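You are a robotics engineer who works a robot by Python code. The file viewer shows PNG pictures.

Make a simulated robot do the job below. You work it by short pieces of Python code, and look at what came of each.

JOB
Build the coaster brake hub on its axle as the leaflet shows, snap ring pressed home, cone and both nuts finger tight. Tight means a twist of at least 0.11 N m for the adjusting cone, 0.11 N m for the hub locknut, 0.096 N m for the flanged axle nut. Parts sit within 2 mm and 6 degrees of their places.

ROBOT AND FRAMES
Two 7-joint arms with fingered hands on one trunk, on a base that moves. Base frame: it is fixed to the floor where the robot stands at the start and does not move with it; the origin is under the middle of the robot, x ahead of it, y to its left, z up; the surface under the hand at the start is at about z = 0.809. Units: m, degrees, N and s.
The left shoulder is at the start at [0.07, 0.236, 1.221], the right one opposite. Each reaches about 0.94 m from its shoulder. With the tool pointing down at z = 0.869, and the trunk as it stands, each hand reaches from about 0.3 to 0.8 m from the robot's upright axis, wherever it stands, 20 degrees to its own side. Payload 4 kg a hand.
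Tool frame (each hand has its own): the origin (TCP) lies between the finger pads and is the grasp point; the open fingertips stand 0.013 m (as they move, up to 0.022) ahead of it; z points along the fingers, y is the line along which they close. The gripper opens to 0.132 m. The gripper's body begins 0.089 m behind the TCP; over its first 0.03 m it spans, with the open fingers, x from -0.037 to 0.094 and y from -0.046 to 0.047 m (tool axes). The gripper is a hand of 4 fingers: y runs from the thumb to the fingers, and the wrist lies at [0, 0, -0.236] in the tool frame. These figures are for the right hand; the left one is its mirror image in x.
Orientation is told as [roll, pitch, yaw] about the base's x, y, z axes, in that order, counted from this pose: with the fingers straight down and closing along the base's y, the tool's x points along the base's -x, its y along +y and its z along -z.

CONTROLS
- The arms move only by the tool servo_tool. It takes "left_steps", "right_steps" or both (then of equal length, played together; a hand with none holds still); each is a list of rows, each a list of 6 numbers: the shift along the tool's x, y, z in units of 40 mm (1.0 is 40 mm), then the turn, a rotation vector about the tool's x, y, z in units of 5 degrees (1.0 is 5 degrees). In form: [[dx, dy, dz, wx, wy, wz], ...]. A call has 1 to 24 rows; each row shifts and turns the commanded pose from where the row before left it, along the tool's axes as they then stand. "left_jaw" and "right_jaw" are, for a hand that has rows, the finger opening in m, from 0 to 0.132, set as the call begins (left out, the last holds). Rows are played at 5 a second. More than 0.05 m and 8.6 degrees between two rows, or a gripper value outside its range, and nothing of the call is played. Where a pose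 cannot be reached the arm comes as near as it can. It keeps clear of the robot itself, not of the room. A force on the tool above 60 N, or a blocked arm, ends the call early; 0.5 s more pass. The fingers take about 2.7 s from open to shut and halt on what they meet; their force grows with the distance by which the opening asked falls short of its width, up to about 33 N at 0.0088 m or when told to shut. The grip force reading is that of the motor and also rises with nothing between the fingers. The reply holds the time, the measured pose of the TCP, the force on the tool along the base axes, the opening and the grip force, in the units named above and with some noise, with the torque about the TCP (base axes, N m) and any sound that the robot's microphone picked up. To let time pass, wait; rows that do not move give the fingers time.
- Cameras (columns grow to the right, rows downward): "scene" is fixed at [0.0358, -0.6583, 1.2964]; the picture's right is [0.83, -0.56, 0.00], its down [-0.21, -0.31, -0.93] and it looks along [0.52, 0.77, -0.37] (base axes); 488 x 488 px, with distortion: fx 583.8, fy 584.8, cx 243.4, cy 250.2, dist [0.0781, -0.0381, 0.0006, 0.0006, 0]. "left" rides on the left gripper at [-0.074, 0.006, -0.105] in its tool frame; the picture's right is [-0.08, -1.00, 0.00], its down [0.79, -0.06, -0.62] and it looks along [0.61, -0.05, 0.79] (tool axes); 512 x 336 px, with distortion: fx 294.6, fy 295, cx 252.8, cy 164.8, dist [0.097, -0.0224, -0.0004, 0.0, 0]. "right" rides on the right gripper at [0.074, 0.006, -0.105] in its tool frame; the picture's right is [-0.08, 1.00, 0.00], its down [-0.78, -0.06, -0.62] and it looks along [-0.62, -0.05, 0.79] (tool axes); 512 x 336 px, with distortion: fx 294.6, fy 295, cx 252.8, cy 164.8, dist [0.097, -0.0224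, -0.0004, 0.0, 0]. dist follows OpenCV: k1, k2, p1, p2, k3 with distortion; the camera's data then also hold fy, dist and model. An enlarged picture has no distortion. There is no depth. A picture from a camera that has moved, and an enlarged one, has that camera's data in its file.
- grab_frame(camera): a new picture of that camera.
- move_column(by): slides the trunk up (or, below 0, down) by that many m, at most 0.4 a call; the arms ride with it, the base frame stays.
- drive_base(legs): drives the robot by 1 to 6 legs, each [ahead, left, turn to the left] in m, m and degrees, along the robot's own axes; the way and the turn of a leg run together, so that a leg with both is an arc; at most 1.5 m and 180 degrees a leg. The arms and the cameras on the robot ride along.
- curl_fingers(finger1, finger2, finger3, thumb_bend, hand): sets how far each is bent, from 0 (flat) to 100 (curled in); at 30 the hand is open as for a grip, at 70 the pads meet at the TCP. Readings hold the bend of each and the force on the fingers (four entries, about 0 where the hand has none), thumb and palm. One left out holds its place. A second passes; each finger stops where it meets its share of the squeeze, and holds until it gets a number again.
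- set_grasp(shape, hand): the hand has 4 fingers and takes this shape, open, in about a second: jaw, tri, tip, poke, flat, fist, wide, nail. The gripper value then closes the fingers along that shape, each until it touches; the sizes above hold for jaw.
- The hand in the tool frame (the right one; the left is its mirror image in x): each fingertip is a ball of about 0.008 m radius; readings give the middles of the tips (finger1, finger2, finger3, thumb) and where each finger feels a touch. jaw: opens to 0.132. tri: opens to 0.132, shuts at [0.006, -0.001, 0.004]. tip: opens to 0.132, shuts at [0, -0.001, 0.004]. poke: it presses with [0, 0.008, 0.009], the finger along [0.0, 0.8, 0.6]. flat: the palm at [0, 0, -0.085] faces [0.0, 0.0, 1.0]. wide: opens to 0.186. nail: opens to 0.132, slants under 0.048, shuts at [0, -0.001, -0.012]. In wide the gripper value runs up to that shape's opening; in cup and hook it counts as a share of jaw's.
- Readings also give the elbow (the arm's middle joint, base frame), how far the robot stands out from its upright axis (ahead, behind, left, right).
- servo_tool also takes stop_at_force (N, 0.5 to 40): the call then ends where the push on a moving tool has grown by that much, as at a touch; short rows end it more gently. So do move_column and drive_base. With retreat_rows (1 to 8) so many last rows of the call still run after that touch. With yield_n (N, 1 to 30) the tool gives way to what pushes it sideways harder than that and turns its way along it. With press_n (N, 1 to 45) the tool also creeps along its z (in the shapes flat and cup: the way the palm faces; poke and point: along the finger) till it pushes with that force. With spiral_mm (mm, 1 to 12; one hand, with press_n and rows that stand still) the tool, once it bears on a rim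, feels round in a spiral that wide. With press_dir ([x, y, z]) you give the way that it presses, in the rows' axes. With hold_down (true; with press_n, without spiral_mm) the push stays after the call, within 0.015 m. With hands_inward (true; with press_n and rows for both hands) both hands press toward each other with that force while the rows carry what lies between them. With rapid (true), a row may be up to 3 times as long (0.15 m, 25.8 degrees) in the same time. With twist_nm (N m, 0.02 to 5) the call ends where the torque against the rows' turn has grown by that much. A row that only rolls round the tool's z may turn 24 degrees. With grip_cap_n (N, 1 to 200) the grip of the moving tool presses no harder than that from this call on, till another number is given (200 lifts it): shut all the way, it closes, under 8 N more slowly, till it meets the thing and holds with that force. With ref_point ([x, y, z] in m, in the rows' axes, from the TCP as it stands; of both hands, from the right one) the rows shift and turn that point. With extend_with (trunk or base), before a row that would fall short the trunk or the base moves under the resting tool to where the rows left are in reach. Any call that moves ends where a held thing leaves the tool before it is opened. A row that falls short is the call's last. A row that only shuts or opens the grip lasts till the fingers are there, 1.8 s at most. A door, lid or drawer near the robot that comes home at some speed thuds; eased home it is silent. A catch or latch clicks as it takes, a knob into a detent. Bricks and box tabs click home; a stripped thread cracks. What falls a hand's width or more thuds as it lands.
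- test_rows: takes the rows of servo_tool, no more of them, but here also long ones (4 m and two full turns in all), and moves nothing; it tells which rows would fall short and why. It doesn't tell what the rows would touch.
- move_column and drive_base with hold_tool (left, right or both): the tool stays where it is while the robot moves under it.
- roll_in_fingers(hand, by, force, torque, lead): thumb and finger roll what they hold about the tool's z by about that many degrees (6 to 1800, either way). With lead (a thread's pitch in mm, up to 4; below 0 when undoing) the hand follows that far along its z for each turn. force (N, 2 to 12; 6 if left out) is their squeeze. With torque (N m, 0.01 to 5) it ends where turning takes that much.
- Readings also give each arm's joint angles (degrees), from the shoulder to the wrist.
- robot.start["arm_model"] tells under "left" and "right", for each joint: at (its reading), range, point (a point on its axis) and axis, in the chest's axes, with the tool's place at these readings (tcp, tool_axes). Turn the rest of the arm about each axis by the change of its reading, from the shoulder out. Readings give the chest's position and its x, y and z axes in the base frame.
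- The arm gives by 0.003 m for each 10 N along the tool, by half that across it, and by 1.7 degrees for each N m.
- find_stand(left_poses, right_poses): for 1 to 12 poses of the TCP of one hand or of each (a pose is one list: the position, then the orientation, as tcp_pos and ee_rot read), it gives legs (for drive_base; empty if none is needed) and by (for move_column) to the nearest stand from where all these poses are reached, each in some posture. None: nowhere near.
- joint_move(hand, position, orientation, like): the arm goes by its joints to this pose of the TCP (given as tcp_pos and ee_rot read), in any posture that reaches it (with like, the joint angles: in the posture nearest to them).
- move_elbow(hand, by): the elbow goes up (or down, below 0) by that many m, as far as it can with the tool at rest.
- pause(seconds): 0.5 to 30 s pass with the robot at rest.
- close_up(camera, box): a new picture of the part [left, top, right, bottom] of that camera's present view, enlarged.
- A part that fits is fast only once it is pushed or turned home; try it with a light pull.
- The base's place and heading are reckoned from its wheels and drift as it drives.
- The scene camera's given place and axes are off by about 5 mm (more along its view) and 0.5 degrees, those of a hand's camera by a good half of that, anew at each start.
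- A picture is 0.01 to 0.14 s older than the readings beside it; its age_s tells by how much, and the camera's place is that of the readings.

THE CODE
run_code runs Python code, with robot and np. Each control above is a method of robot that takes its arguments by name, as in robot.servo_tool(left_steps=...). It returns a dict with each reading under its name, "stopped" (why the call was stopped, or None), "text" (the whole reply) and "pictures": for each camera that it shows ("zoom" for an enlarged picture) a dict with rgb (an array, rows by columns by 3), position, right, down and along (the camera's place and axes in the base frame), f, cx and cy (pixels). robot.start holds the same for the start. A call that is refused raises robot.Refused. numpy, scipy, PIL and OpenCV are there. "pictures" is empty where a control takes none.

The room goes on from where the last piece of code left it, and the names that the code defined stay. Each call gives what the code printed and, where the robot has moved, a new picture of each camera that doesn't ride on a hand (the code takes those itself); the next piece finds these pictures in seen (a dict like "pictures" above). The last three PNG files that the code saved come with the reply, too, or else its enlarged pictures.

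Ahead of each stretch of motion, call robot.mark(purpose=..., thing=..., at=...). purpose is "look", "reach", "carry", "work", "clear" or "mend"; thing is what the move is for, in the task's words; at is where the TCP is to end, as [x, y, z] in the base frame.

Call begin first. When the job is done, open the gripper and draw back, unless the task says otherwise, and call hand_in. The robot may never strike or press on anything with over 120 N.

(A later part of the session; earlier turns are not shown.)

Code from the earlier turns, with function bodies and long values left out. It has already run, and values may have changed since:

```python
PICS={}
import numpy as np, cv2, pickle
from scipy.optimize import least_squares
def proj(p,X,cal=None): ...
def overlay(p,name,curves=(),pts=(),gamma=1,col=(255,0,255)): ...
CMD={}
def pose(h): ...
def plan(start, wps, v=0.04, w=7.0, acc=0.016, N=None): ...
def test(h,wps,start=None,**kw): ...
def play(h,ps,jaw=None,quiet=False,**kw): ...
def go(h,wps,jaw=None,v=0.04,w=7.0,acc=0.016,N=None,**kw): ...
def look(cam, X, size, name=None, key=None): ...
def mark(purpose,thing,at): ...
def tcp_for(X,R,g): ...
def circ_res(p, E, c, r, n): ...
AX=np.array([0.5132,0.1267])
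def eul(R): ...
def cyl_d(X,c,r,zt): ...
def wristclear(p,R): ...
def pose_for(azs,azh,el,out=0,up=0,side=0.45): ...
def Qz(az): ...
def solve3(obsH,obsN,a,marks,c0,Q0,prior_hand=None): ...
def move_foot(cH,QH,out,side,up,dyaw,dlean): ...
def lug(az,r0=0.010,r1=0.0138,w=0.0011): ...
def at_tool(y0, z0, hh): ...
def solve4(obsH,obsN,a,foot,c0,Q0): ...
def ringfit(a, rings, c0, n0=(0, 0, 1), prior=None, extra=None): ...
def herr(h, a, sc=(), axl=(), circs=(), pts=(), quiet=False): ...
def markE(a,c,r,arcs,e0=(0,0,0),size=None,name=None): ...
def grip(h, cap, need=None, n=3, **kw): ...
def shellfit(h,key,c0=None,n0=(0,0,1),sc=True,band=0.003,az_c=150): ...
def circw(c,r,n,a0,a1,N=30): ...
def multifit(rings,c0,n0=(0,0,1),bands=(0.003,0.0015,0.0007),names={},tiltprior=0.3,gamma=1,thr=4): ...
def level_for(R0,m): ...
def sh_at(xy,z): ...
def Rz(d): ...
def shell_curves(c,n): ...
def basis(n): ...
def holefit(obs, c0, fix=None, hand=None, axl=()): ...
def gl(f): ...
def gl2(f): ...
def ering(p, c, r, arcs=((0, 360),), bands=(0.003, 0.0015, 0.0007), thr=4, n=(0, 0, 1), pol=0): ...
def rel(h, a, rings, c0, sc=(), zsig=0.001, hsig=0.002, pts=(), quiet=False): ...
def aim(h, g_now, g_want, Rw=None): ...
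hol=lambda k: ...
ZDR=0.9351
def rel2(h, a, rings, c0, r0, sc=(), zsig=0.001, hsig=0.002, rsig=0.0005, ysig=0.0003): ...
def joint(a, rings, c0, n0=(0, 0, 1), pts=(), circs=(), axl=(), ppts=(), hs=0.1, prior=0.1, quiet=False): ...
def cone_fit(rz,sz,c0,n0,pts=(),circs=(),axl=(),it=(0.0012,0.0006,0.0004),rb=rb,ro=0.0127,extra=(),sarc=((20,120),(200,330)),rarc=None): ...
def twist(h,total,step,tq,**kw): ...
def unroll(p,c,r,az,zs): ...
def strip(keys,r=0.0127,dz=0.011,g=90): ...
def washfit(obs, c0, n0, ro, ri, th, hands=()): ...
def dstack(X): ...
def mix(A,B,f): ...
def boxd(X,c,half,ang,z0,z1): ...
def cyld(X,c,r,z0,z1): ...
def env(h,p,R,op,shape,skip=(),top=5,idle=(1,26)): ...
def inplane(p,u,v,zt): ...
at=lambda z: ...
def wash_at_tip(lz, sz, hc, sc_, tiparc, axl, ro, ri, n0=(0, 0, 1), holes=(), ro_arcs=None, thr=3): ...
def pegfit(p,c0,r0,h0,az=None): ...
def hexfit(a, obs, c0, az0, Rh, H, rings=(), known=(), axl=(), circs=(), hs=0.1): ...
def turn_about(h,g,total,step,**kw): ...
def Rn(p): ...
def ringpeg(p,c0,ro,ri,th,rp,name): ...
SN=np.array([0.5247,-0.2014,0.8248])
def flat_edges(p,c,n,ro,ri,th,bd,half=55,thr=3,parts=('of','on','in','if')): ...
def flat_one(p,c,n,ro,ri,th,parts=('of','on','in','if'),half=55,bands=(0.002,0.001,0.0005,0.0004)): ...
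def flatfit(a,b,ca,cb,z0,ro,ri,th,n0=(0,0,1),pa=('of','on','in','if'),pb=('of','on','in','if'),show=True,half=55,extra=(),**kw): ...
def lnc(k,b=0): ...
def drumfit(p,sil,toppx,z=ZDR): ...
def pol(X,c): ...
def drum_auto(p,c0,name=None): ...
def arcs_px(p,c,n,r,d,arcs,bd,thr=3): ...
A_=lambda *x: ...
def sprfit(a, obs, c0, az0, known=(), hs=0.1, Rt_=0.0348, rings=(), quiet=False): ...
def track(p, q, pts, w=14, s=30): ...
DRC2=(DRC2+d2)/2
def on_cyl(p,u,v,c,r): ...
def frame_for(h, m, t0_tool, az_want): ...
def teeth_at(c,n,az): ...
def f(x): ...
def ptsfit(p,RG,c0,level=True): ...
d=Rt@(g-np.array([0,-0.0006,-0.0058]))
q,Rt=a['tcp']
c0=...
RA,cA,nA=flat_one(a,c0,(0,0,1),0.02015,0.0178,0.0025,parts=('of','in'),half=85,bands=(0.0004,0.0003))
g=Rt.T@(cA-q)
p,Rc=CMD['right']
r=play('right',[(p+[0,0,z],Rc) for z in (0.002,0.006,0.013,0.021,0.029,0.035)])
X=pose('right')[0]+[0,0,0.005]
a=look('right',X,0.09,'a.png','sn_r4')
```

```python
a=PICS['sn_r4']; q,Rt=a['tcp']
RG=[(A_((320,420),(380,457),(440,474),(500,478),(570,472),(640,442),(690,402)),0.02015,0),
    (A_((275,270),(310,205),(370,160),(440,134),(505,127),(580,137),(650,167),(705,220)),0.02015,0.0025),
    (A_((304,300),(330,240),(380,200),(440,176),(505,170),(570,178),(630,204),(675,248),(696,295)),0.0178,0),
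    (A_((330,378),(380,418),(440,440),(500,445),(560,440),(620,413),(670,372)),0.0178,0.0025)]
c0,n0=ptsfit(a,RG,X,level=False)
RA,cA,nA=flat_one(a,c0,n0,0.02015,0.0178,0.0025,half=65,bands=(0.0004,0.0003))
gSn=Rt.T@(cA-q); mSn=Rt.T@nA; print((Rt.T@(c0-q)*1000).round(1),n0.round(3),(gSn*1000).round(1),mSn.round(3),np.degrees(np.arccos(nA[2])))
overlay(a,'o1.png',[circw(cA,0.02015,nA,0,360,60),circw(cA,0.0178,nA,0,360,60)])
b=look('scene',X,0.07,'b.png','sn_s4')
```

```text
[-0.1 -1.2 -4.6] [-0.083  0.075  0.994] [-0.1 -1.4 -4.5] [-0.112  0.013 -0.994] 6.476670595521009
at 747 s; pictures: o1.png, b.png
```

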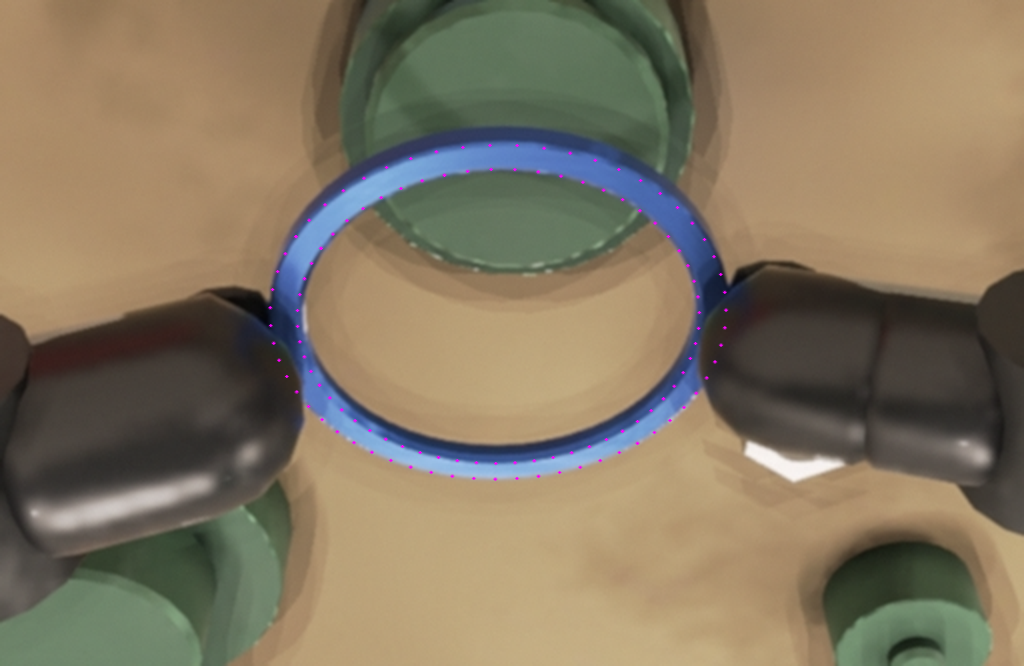

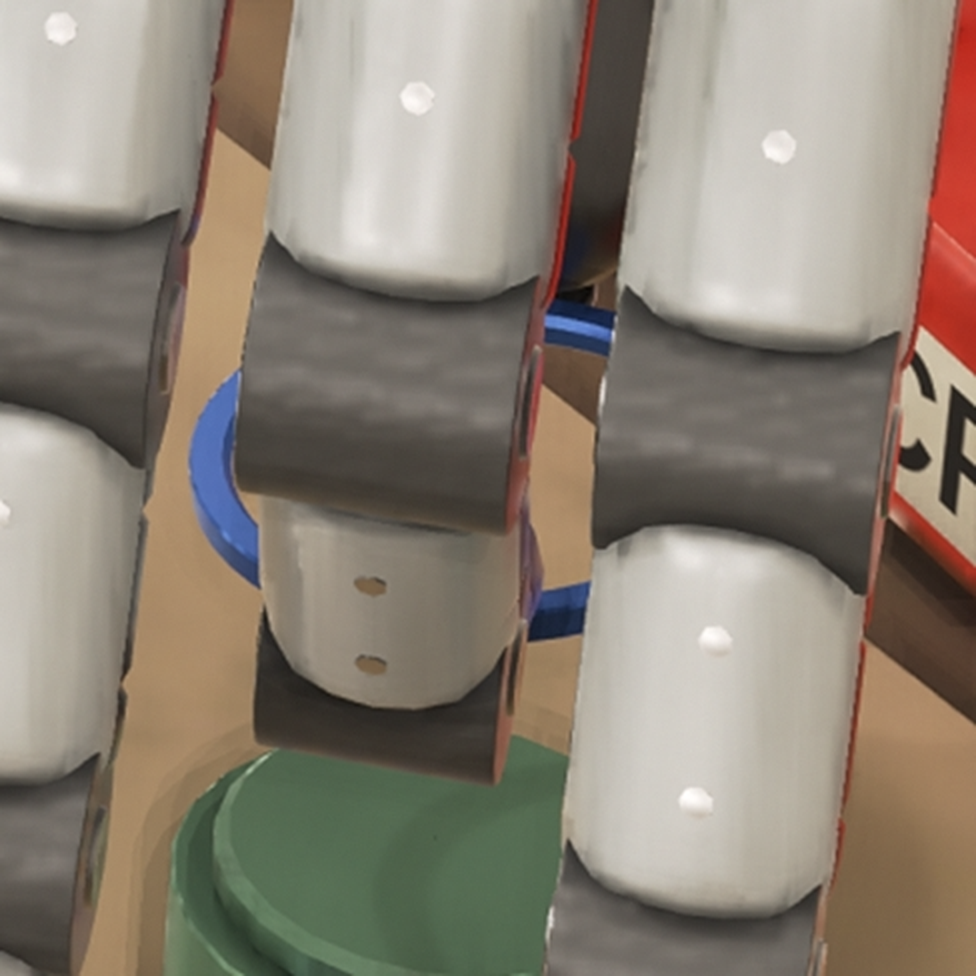

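```python
mSn=np.array([-0.112,0.010,-0.9937])
Rs3,Ra=frame_for('right',mSn,np.array([0,1.,0]),150)
pt=tcp_for(np.r_[DRC2,0.953],Ra,gSn)+[0,-0.001,0.001]
p,Rc=CMD['right']
W=[(np.r_[p[0],p[1]+0.05,0.94],mix(Rc,Rs3,0.3),0.06),(np.r_[pt[0],pt[1]-0.09,0.994],Rs3,0.03),(np.r_[pt[:2],0.992],Rs3,0.010),(pt,Rs3)]
print(test('right',W)['text'][:30])
ps=plan(CMD['right'],W,v=0.03,acc=0.009); print(len(ps))
print(sorted((env('right',q,Rq,0.033,'nail',top=1,idle=(23,),skip=('snap',))[0],i) for i,(q,Rq) in enumerate(ps))[:4])
r=go('right',W,v=0.03,acc=0.009)
a=look('right',np.r_[AX,0.947],0.085,'a.png','sn_r5')
b=look('scene',np.r_[AX,0.943],0.075,'b.png','sn_s5')
l=look('left',np.r_[AX,0.943],0.085,'c.png','sn_l5')
```

```text
every row is in reach
right fingertips at the last pose, as now bent (base frame): [[0.43, 0.149, 0.944], [0.491, 0.139, 0.959], [0.453, 0.189, 0.95], [0.536, 0.113, 0.96]]
every row is in reach
right fi
19
[((10.6, 'cone', 'th'), 18), ((10.7, 'axle', 'th'), 17), ((13.5, 'axle', 'th'), 16), ((20.7, 'thin', 'idle23'), 0)]
t=751.9 right pos [0.5131, 0.1296, 0.95] rot [0.5, -6.6, 60.1] F [1.3, -1.1, -0.1] M [0.03, 0.01, 0.03] open 0.0324 grip 5.6 ff [0.0, 3.9, 0.1, 0.0, 3.9, 0.1] stopped None
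   tips [[0.0227, 0.0822, 0.0012], [0.0004, 0.0237, -0.0112], [-0.0234, 0.0815, 0.0001], [-0.0002, -0.0276, -0.0125]] bend [23.0, 65.0, 23.0, 46.0] q [109.3, -5.9, -108.7, 81.7, -65.5, 18.9, 30.2]
   meas-cmd mm [1.  2.8 0.4] deg [ 0.11 -0.15  0.16]
    ["right joints allow a turn about the tool's z of: [150.0, -170.0]"]
at 752 s; pictures: scene, a.png, b.png, c.png
```

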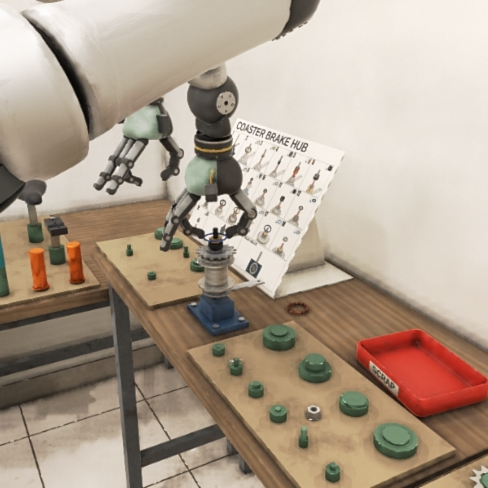

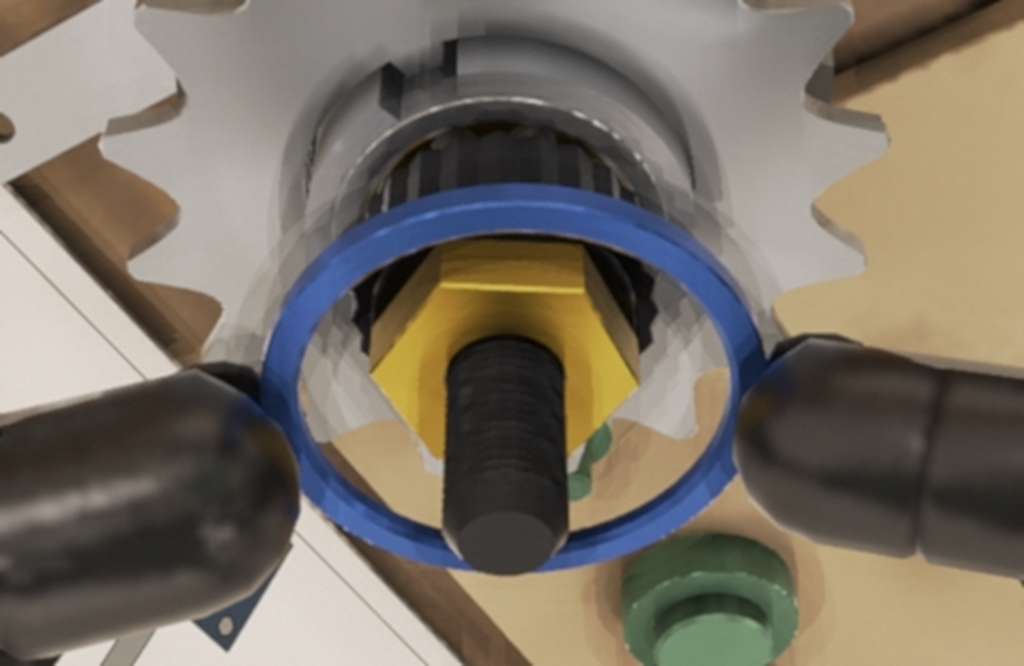

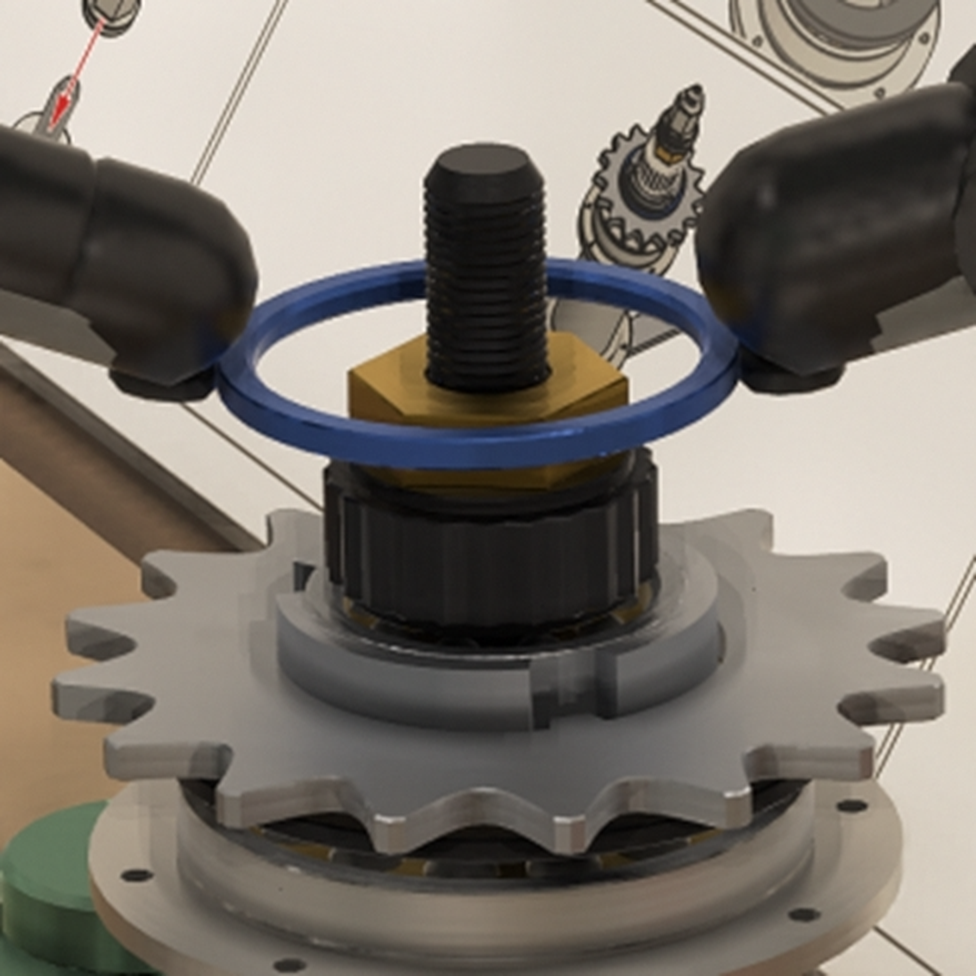

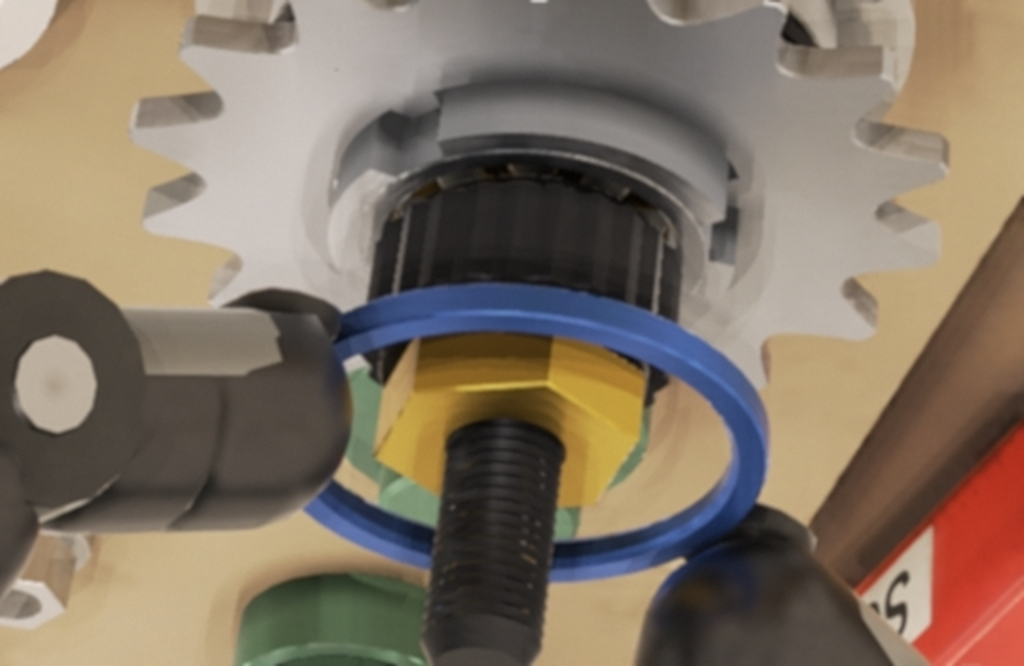

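```python
a=PICS['sn_r5']; b=PICS['sn_s5']; l=PICS['sn_l5']; a['dp']=np.zeros(6)
d1=drum_auto(b,DRC2)
d2=drumfit(b,[((277,620),-1),((278,660),-1),((718,600),1),((719,650),1)],[(278,608),(310,637),(360,656),(440,668),(500,670),(530,668),(617,654),(670,636),(705,612)])
DRC2=(d1+d2)/2
RG=[(a,A_((305,495),(350,533),(410,558),(455,568),(550,569),(620,556),(690,518),(733,475)),0.02015,0),
    (a,A_((265,355),(300,278),(360,224),(440,191),(515,183),(590,191),(670,223),(730,278),(762,340)),0.02015,0.0025),
    (a,A_((298,385),(325,318),(380,268),(450,239),(515,233),(590,243),(660,273),(710,320),(731,375)),0.0178,0),
    (b,A_((219,400),(260,433),(330,457),(400,467),(480,469),(560,463),(630,447),(700,418),(738,385)),0.02015,0.0025),
    (b,A_((252,365),(285,395),(340,416),(410,427),(480,428),(550,422),(620,408),(675,387),(704,357)),0.0178,0),
    (b,A_((262,303),(310,282),(370,267),(422,261),(550,257),(610,264),(660,276),(695,291)),0.02015,0)]
pts=[(lnc(0),439,283),(lnc(1),369,375),(lnc(4),640,383),(lnc(5),585,289)]
c,n,g,m,e=joint(a,RG,np.r_[DRC2,0.954],(0,0,1),pts=pts)
print('to drum',(DRC2-c[:2])*1000,'top over drum',(c[2]-ZDR)*1000)
l['dp']=np.zeros(6)
e=herr('left',l,pts=[(lnc(4),412,392),(lnc(3),549,385),(lnc(2),641,439),(lnc(5),376,455),(lnc(1),598,503)])
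cv=[circw(c,0.0178,n,0,360,48),circw(c,0.02015,n,0,360,60),circw(np.r_[DRC2,ZDR],0.0171,(0,0,1),0,360,60)]
overlay(a,'o1.png',cv,gamma=0.8); overlay(b,'o2.png',cv,gamma=0.75); overlay(l,'o3.png',cv,gamma=0.75)
```

```text
drum auto [ 0.05 -0.48] 60
drum [ 0.09 -0.44 -0.05] 0.07
top-TIP [  0.4   2.  -15.9] n [-0.008  0.008  1.   ] tilt 0.6 hand [-0.4  0.3 -0.2] in tool [ 0.1 -1.3 -4.6] [-0.117  0.02  -0.993] maxres 0.45
to drum [-0.3319 -2.4275] top over drum 19.236052160099714
hand err [-0.7  0.5  0.3] res [] 0.24
at 752 s; pictures: o1.png, o2.png, o3.png
```

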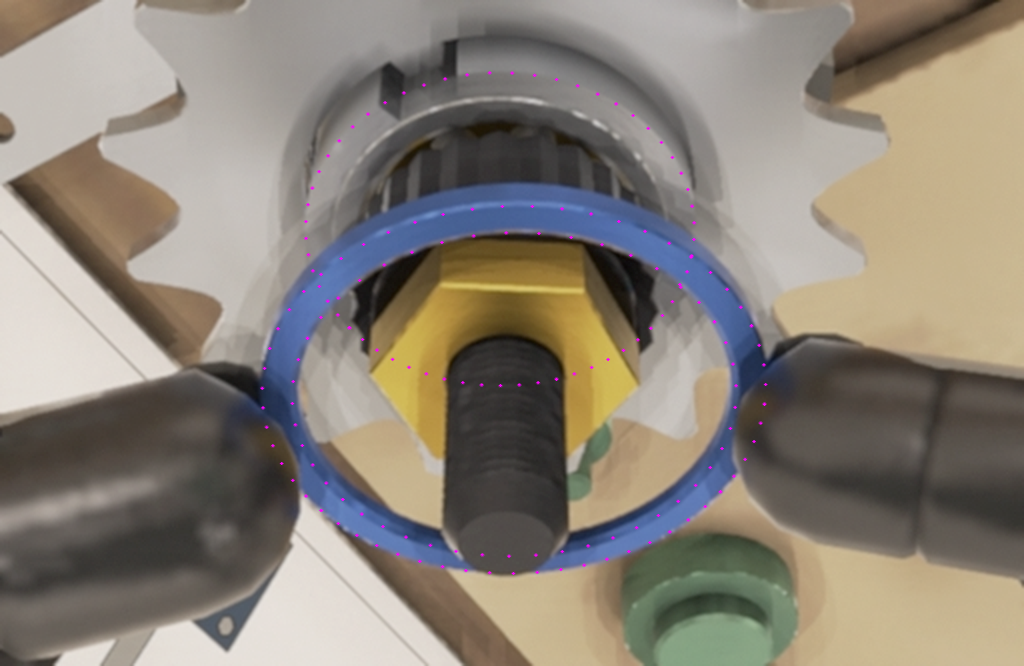

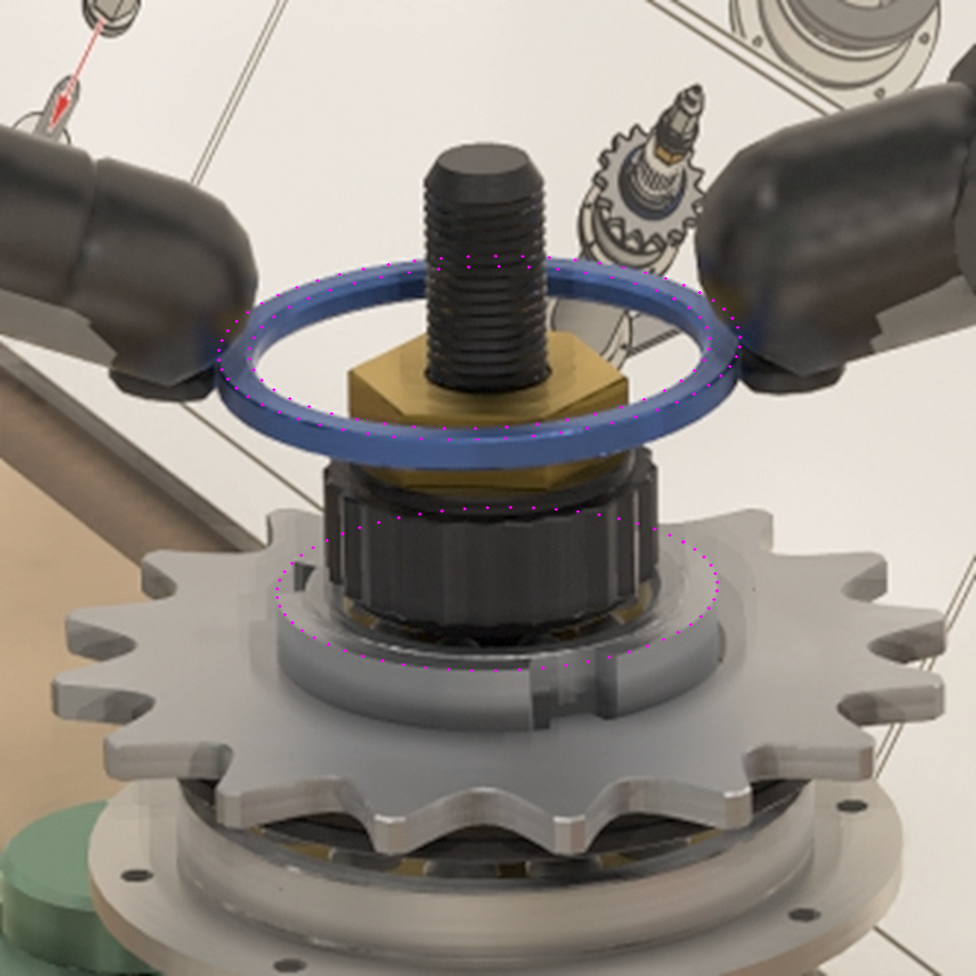

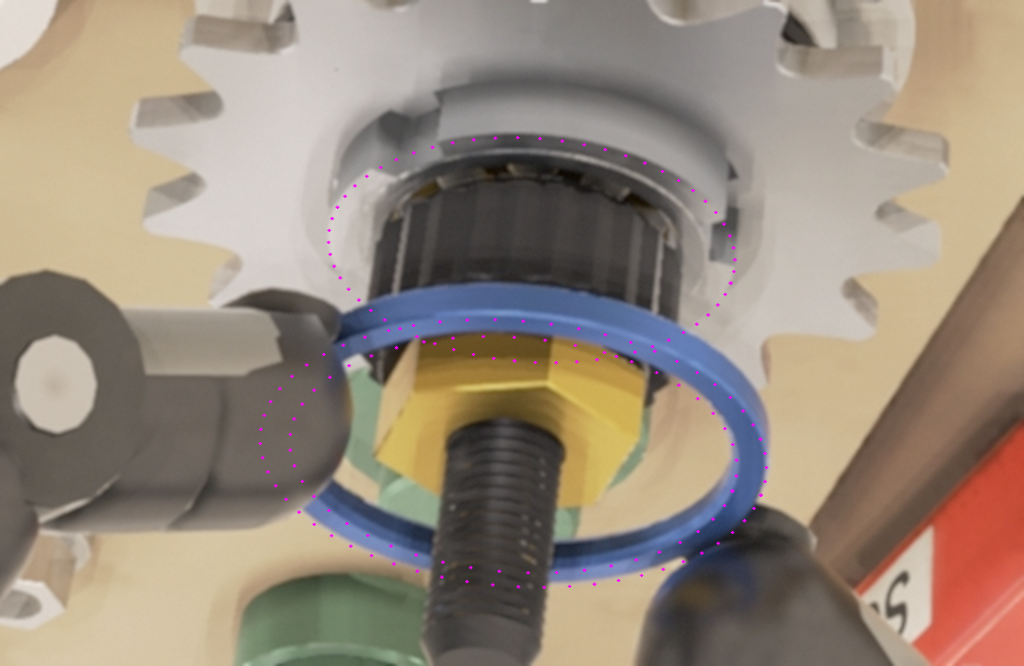

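```python
p,Rc=CMD['right']; d=np.array([-0.0002,-0.0024,-0.015])
r=play('right',[(p+np.r_[d[:2]*min(1,f*2.5),d[2]*f],Rc) for f in (0.15,0.4,0.68,0.88,1)])
a=look('right',np.r_[AX,0.940],0.075,'a.png','sn_r6')
b=look('scene',np.r_[AX,0.938],0.07,'b.png','sn_s6')
l=look('left',np.r_[AX,0.938],0.075,'c.png','sn_l6')
```

```text
t=753.3 right pos [0.5116, 0.1251, 0.933] rot [0.5, -6.6, 60.1] F [1.0, -0.1, 0.0] M [-0.01, -0.01, -0.01] open 0.0324 grip 5.1 ff [0.1, 3.9, 0.1, 0.0, 3.9, 0.0] stopped None
   tips [[0.0227, 0.0822, 0.0012], [0.0004, 0.0237, -0.0112], [-0.0234, 0.0815, 0.0001], [-0.0002, -0.0276, -0.0125]] bend [23.0, 65.0, 23.0, 46.0] q [107.7, -5.5, -109.5, 82.4, -64.7, 17.2, 30.3]
   meas-cmd mm [-0.3  0.7 -1.6] deg [ 0.11 -0.15  0.16]
    ["right joints allow a turn about the tool's z of: [150.0, -170.0]"]
at 753 s; pictures: scene, a.png, b.png, c.png
```

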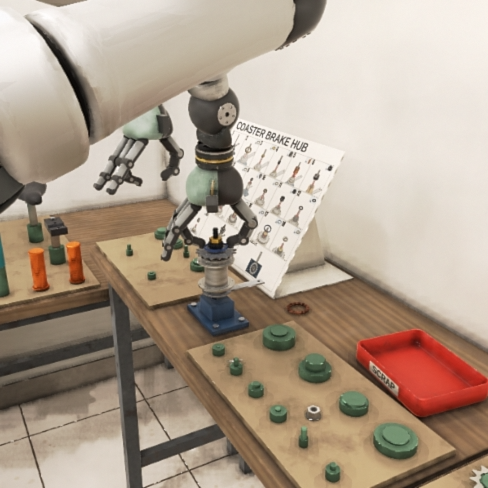

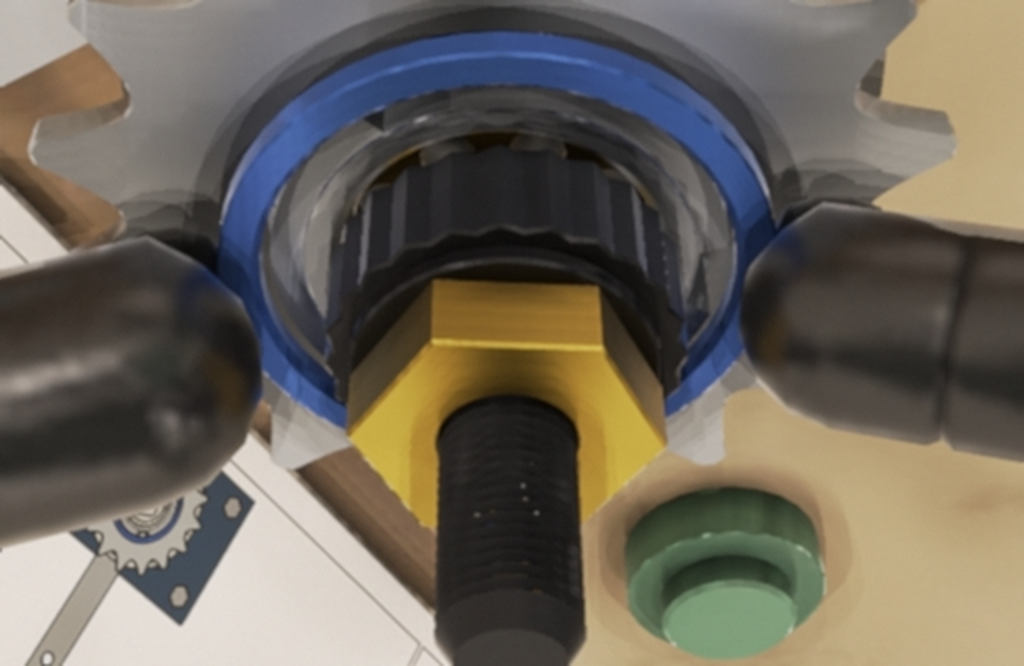

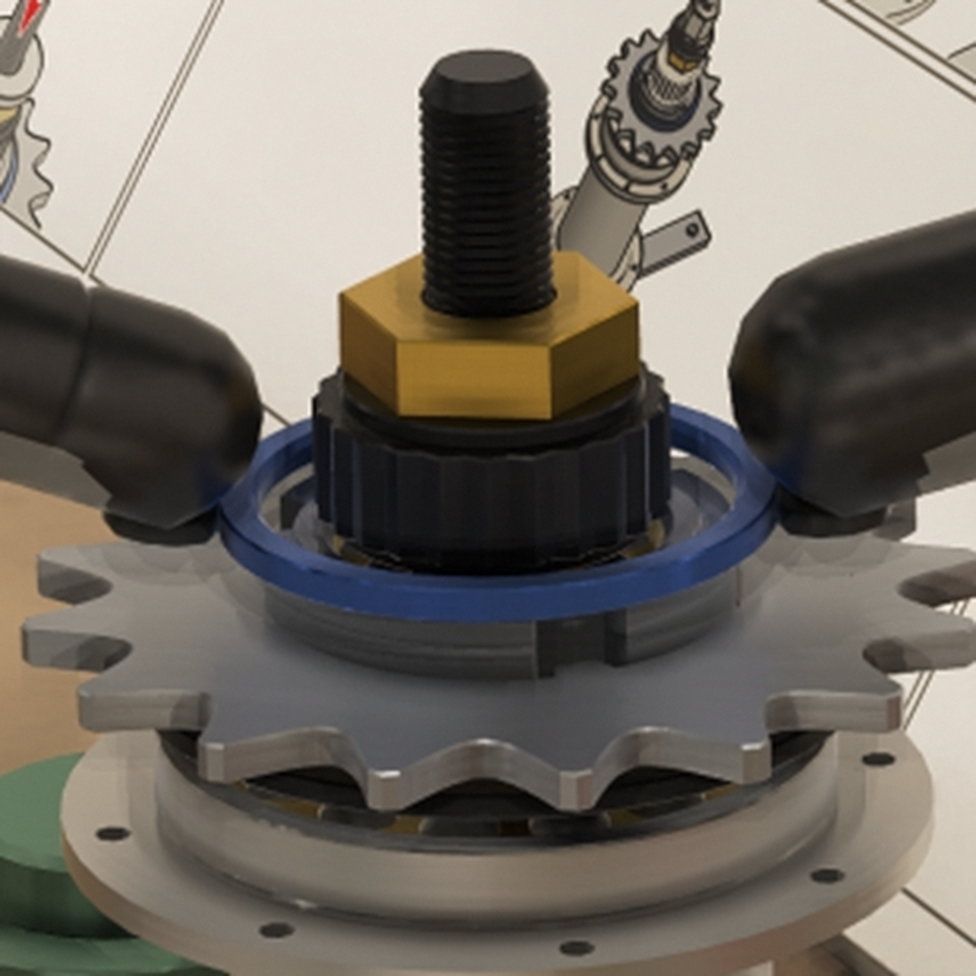

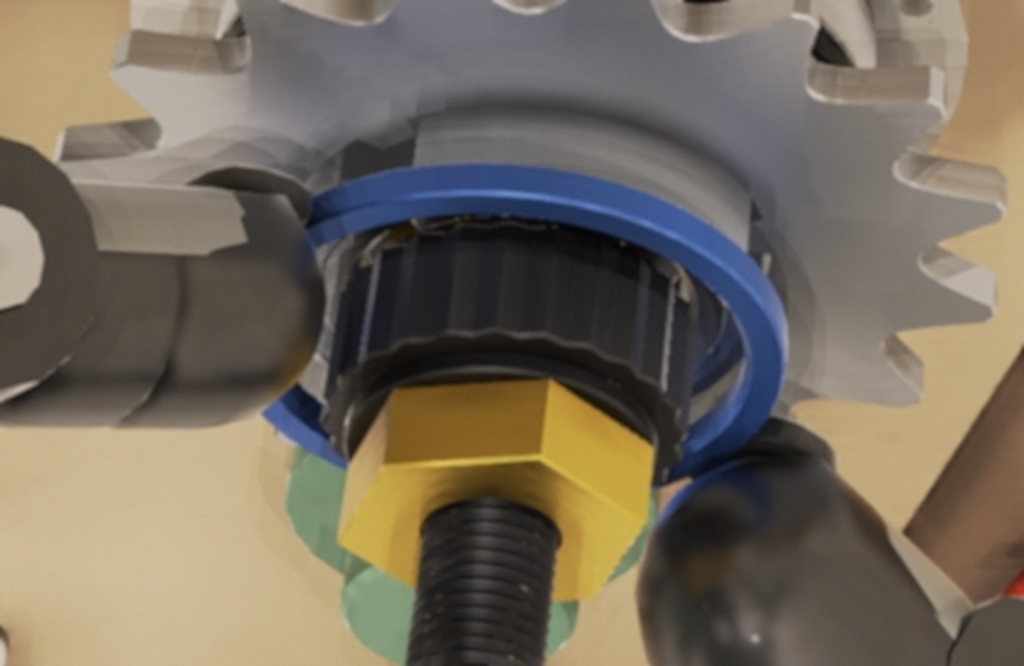

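```python
a=PICS['sn_r6']; b=PICS['sn_s6']; l=PICS['sn_l6']; a['dp']=np.zeros(6)
RG=[(a,A_((265,372),(300,405),(345,430),(668,415),(710,388),(742,355)),0.02015,0),
    (a,A_((221,225),(255,143),(320,82),(400,45),(500,31),(590,41),(670,75),(735,132),(772,205)),0.02015,0.0025),
    (a,A_((260,255),(285,190),(340,135),(420,96),(500,85),(580,94),(650,126),(710,180),(738,245)),0.0178,0),
    (b,A_((220,540),(260,575),(330,603),(410,617),(500,620),(590,613),(670,594),(740,562),(778,525)),0.02015,0.0025),
    (b,A_((257,505),(290,540),(350,563),(420,574),(500,576),(580,570),(650,554),(708,528),(737,495)),0.0178,0),
    (b,A_((265,440),(312,415),(672,404),(705,413),(735,427)),0.02015,0)]
pts=[(lnc(0),433,341),(lnc(1),347,436),(lnc(4),667,446),(lnc(5),603,348),(lnc(0,1),434,280),(lnc(5,1),599,286)]
c,n,g,m,e=joint(a,RG,np.r_[DRC2,0.938],(0,0,1),pts=pts)
print('to drum',(DRC2-c[:2])*1000,'top over drum',(c[2]-ZDR)*1000)
l['dp']=np.zeros(6)
e=herr('left',l,pts=[(lnc(4),385,462),(lnc(3),541,455),(lnc(2),649,517),(lnc(5),338,542),(lnc(1),596,596),(lnc(4,1),391,388),(lnc(3,1),549,380)])
cv=[circw(c,0.0178,n,0,360,48),circw(c,0.02015,n,0,360,60),circw(np.r_[DRC2,0.9292],0.0171,(0,0,1),0,200,40)]
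overlay(l,'o3.png',cv,gamma=0.75)
```

```text
top-TIP [ -0.7  -1.9 -31.4] n [-0.006  0.008  1.   ] tilt 0.6 hand [0.3 1.2 0.8] in tool [ 0.4 -1.3 -5.1] [-0.119  0.018 -0.993] maxres 0.54
to drum [0.743  1.4326] top over drum 3.715221937957147
hand err [-0.6  0.3  0.3] res [] 0.42
at 753 s; pictures: o3.png
```

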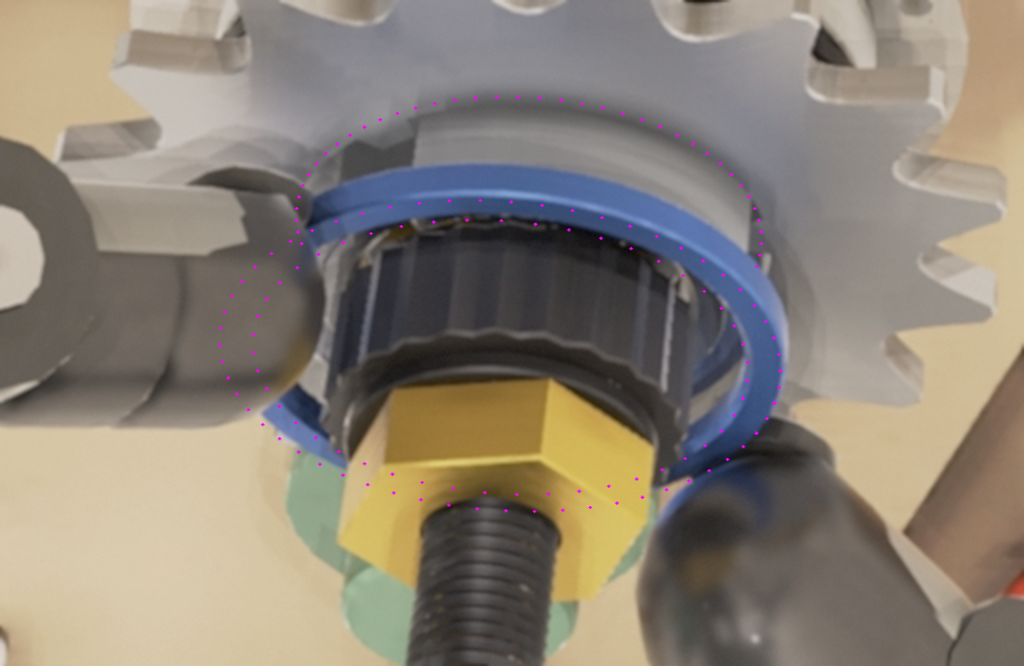

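```python
def joint3(rings,known,c0,n0=(0,0,1),hs=0.1):
    hands=[p for p in {id(k[0]):k[0] for k in known}.values()]
    def un(x):
        n=np.array(n0,float)+[x[3],x[4],0]; return np.array(c0)+x[:3]/1000,n/np.linalg.norm(n)
    def f(x):
        for i,p in enumerate(hands): p['dp']=np.r_[0,0,0,x[7+3*i:10+3*i]/1000]
        c,n=un(x); r=[circ_res(p,E,c-n*d,rr+x[5+(rr<rmid)]/1000,n)*1000*np.sqrt(min(1,10/len(E))) for p,E,rr,d in rings]
        for p,X,u,v in known: r.append((proj(p,X)-[u,v])*np.linalg.norm(X-p['position'])/(p['f']*p['scale'])*1000*0.7)
        r+=[x[7:]*hs,x[5:7]*1.0]; return np.concatenate(r)
    rmid=np.mean(list({r[2] for r in rings}))
    s=least_squares(f,np.zeros(7+3*len(hands)),loss='soft_l1',f_scale=0.15); f(s.x); c,n=un(s.x)
    print('c-AX',((c[:2]-AX)*1000).round(2),'z %.4f'%c[2],'n',n.round(3),'dr',s.x[5:7].round(2),'hands',s.x[7:].round(1),'max',np.abs(s.fun).max().round(2)); return c,n
RL=[(l,A_((315,195),(400,170),(480,163),(560,169),(640,191),(710,228),(765,280)),0.02015,0.0025),
    (l,A_((318,248),(380,226),(480,212),(560,222),(640,248),(700,282),(740,330)),0.0178,0),
    (l,A_((265,415),(300,445),(345,467),(670,484),(720,460),(765,420)),0.02015,0)]
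kn=[(a,)+x for x in pts]+[(l,)+x for x in [(lnc(4),385,462),(lnc(3),541,455),(lnc(2),649,517),(lnc(5),338,542),(lnc(1),596,596),(lnc(4,1),391,388),(lnc(3,1),549,380)]]
c,n=joint3(RG+RL,kn,c,n); print('to drum',(DRC2-c[:2])*1000,'top over drum',(c[2]-ZDR)*1000)
```

```text
c-AX [-0.53 -1.6 ] z 0.9386 n [-0.009  0.007  1.   ] dr [-0.02 -0.19] hands [ 0.5  1.6  0.5 -0.5  0.2  0.3] max 0.36
to drum [0.6011 1.1386] top over drum 3.521837666826011
at 753 s; pictures: none, as the robot has not moved
```

```python
p,Rc=CMD['right']; d=np.array([0.00045,0.00085,-0.0004])
r=play('right',[(p+d*0.6,Rc),(p+d,Rc)])
a2=look('right',np.r_[AX,0.940],0.075,'a.png','sn_r7')
b2=look('scene',np.r_[AX,0.938],0.07,'b.png','sn_s7')
l2=look('left',np.r_[AX,0.938],0.075,'c.png','sn_l7')
```

```text
t=754.1 right pos [0.5121, 0.127, 0.9356] rot [0.5, -6.6, 60.1] F [1.0, -0.6, 0.0] M [-0.04, -0.01, -0.03] open 0.0324 grip 4.9 ff [0.1, 3.8, 0.1, 0.0, 3.9, 0.1] stopped None
   tips [[0.0227, 0.0822, 0.0012], [0.0004, 0.0237, -0.0112], [-0.0234, 0.0815, 0.0001], [-0.0002, -0.0276, -0.0125]] bend [23.0, 65.0, 23.0, 46.0] q [107.7, -5.7, -109.4, 82.1, -64.7, 17.3, 30.3]
   meas-cmd mm [-0.3  1.8  1.4] deg [ 0.11 -0.15  0.16]
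    ["right joints allow a turn about the tool's z of: [150.0, -170.0]"]
at 754 s; pictures: scene, a.png, b.png, c.png
```

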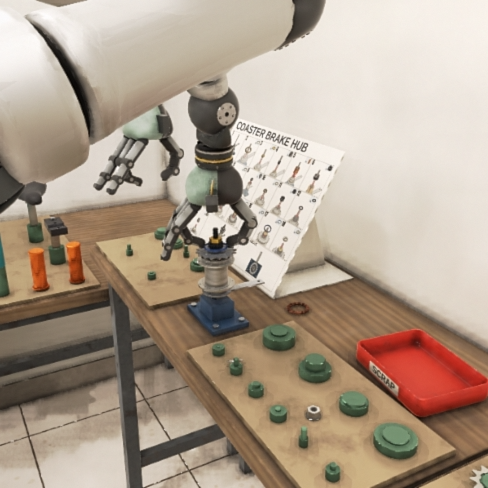

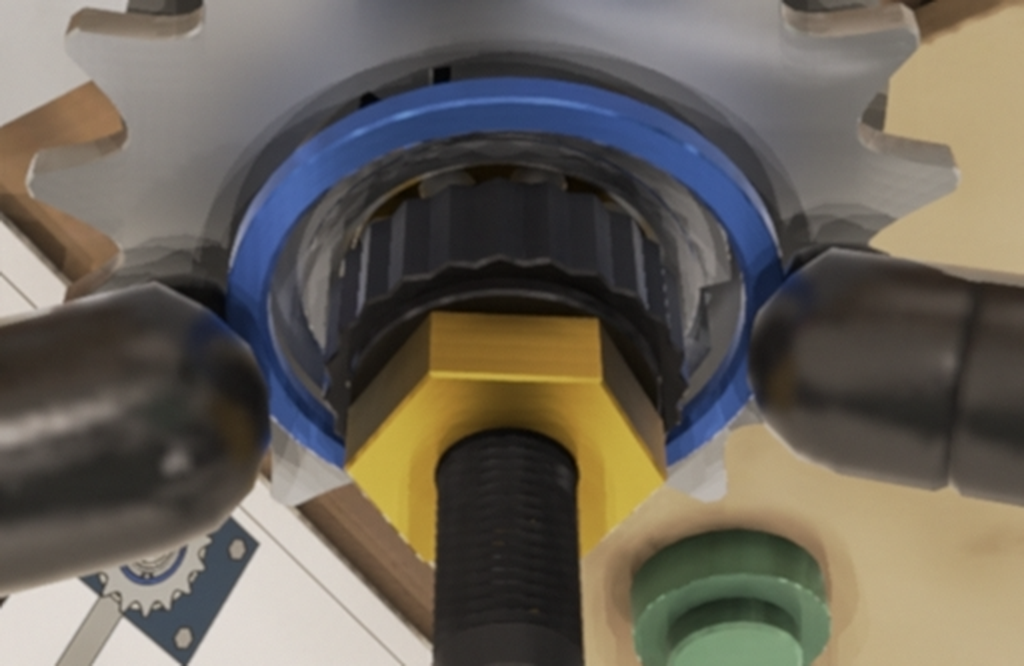

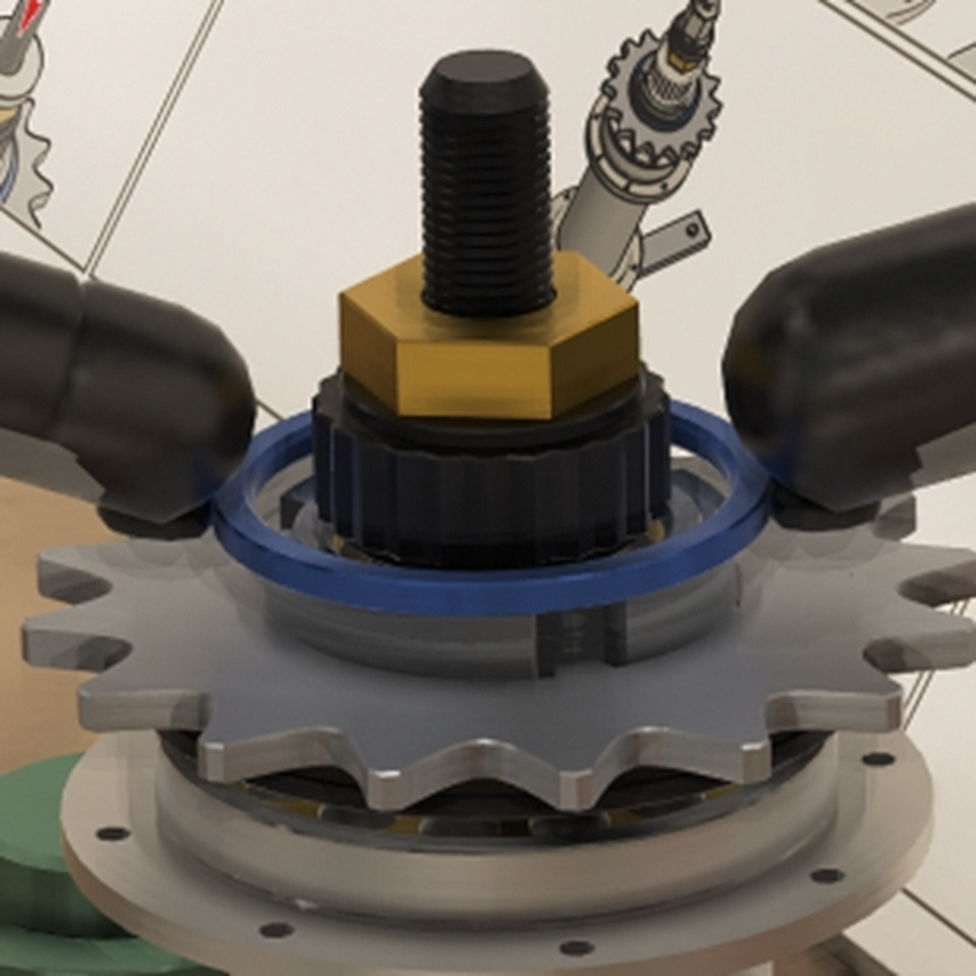

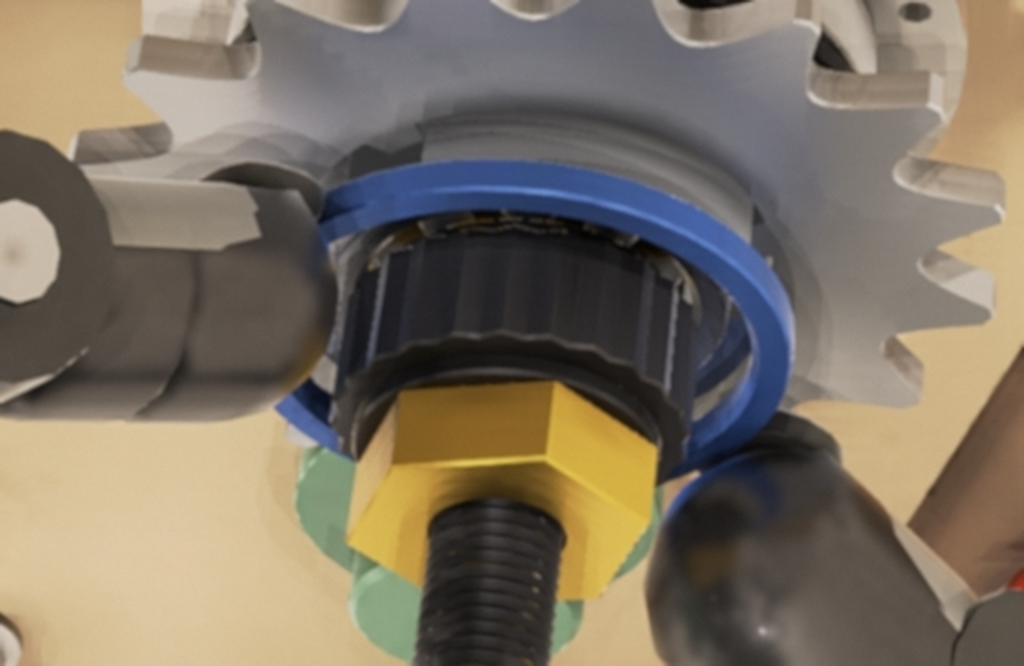

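```python
p,Rc=CMD['right']; d=np.array([0.00028,-0.00016,0])
r=play('right',[(p+d+[0,0,-z],Rc) for z in (0.0005,0.0012,0.002,0.003,0.004,0.005,0.006)],stop_at_force=2.0); print(r.get('right_touch'), r.get('sound'))
a2=look('right',np.r_[AX,0.937],0.075,'a.png','sn_r8')
b2=look('scene',np.r_[AX,0.938],0.07,'b.png','sn_s8')
l2=look('left',np.r_[AX,0.936],0.075,'c.png','sn_l8')
```

```text
t=756.3 right pos [0.5123, 0.1265, 0.9277] rot [0.5, -6.6, 60.1] F [0.3, 1.7, -0.1] M [0.02, 0.0, -0.02] open 0.0327 grip 5.0 ff [0.0, 4.9, 0.0, 0.0, 3.8, 0.0] stopped stopped in row 7 (right hand): the force on the tool changed by as much as was asked; the commanded pose now lies on the row's line, as far along as the tool got
   tips [[0.0227, 0.0822, 0.0012], [0.0004, 0.0237, -0.0112], [-0.0234, 0.0815, 0.0001], [-0.0002, -0.0276, -0.0125]] bend [23.0, 65.0, 23.0, 46.0] q [107.1, -5.7, -109.8, 82.0, -64.4, 16.8, 30.1]
   meas-cmd mm [0. 0. 0.] deg [0. 0. 0.]
    ["right joints allow a turn about the tool's z of: [150.0, -170.0]", "stopped in row 7 (right hand): the force on the tool changed by as much as was asked; the commanded pose now lies on the row's line, as far along as the tool got"]
[None, [0.001, 0.0191, -0.0016], None, [0.0001, -0.0223, -0.0036]] None
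at 756 s; pictures: scene, a.png, b.png, c.png
```

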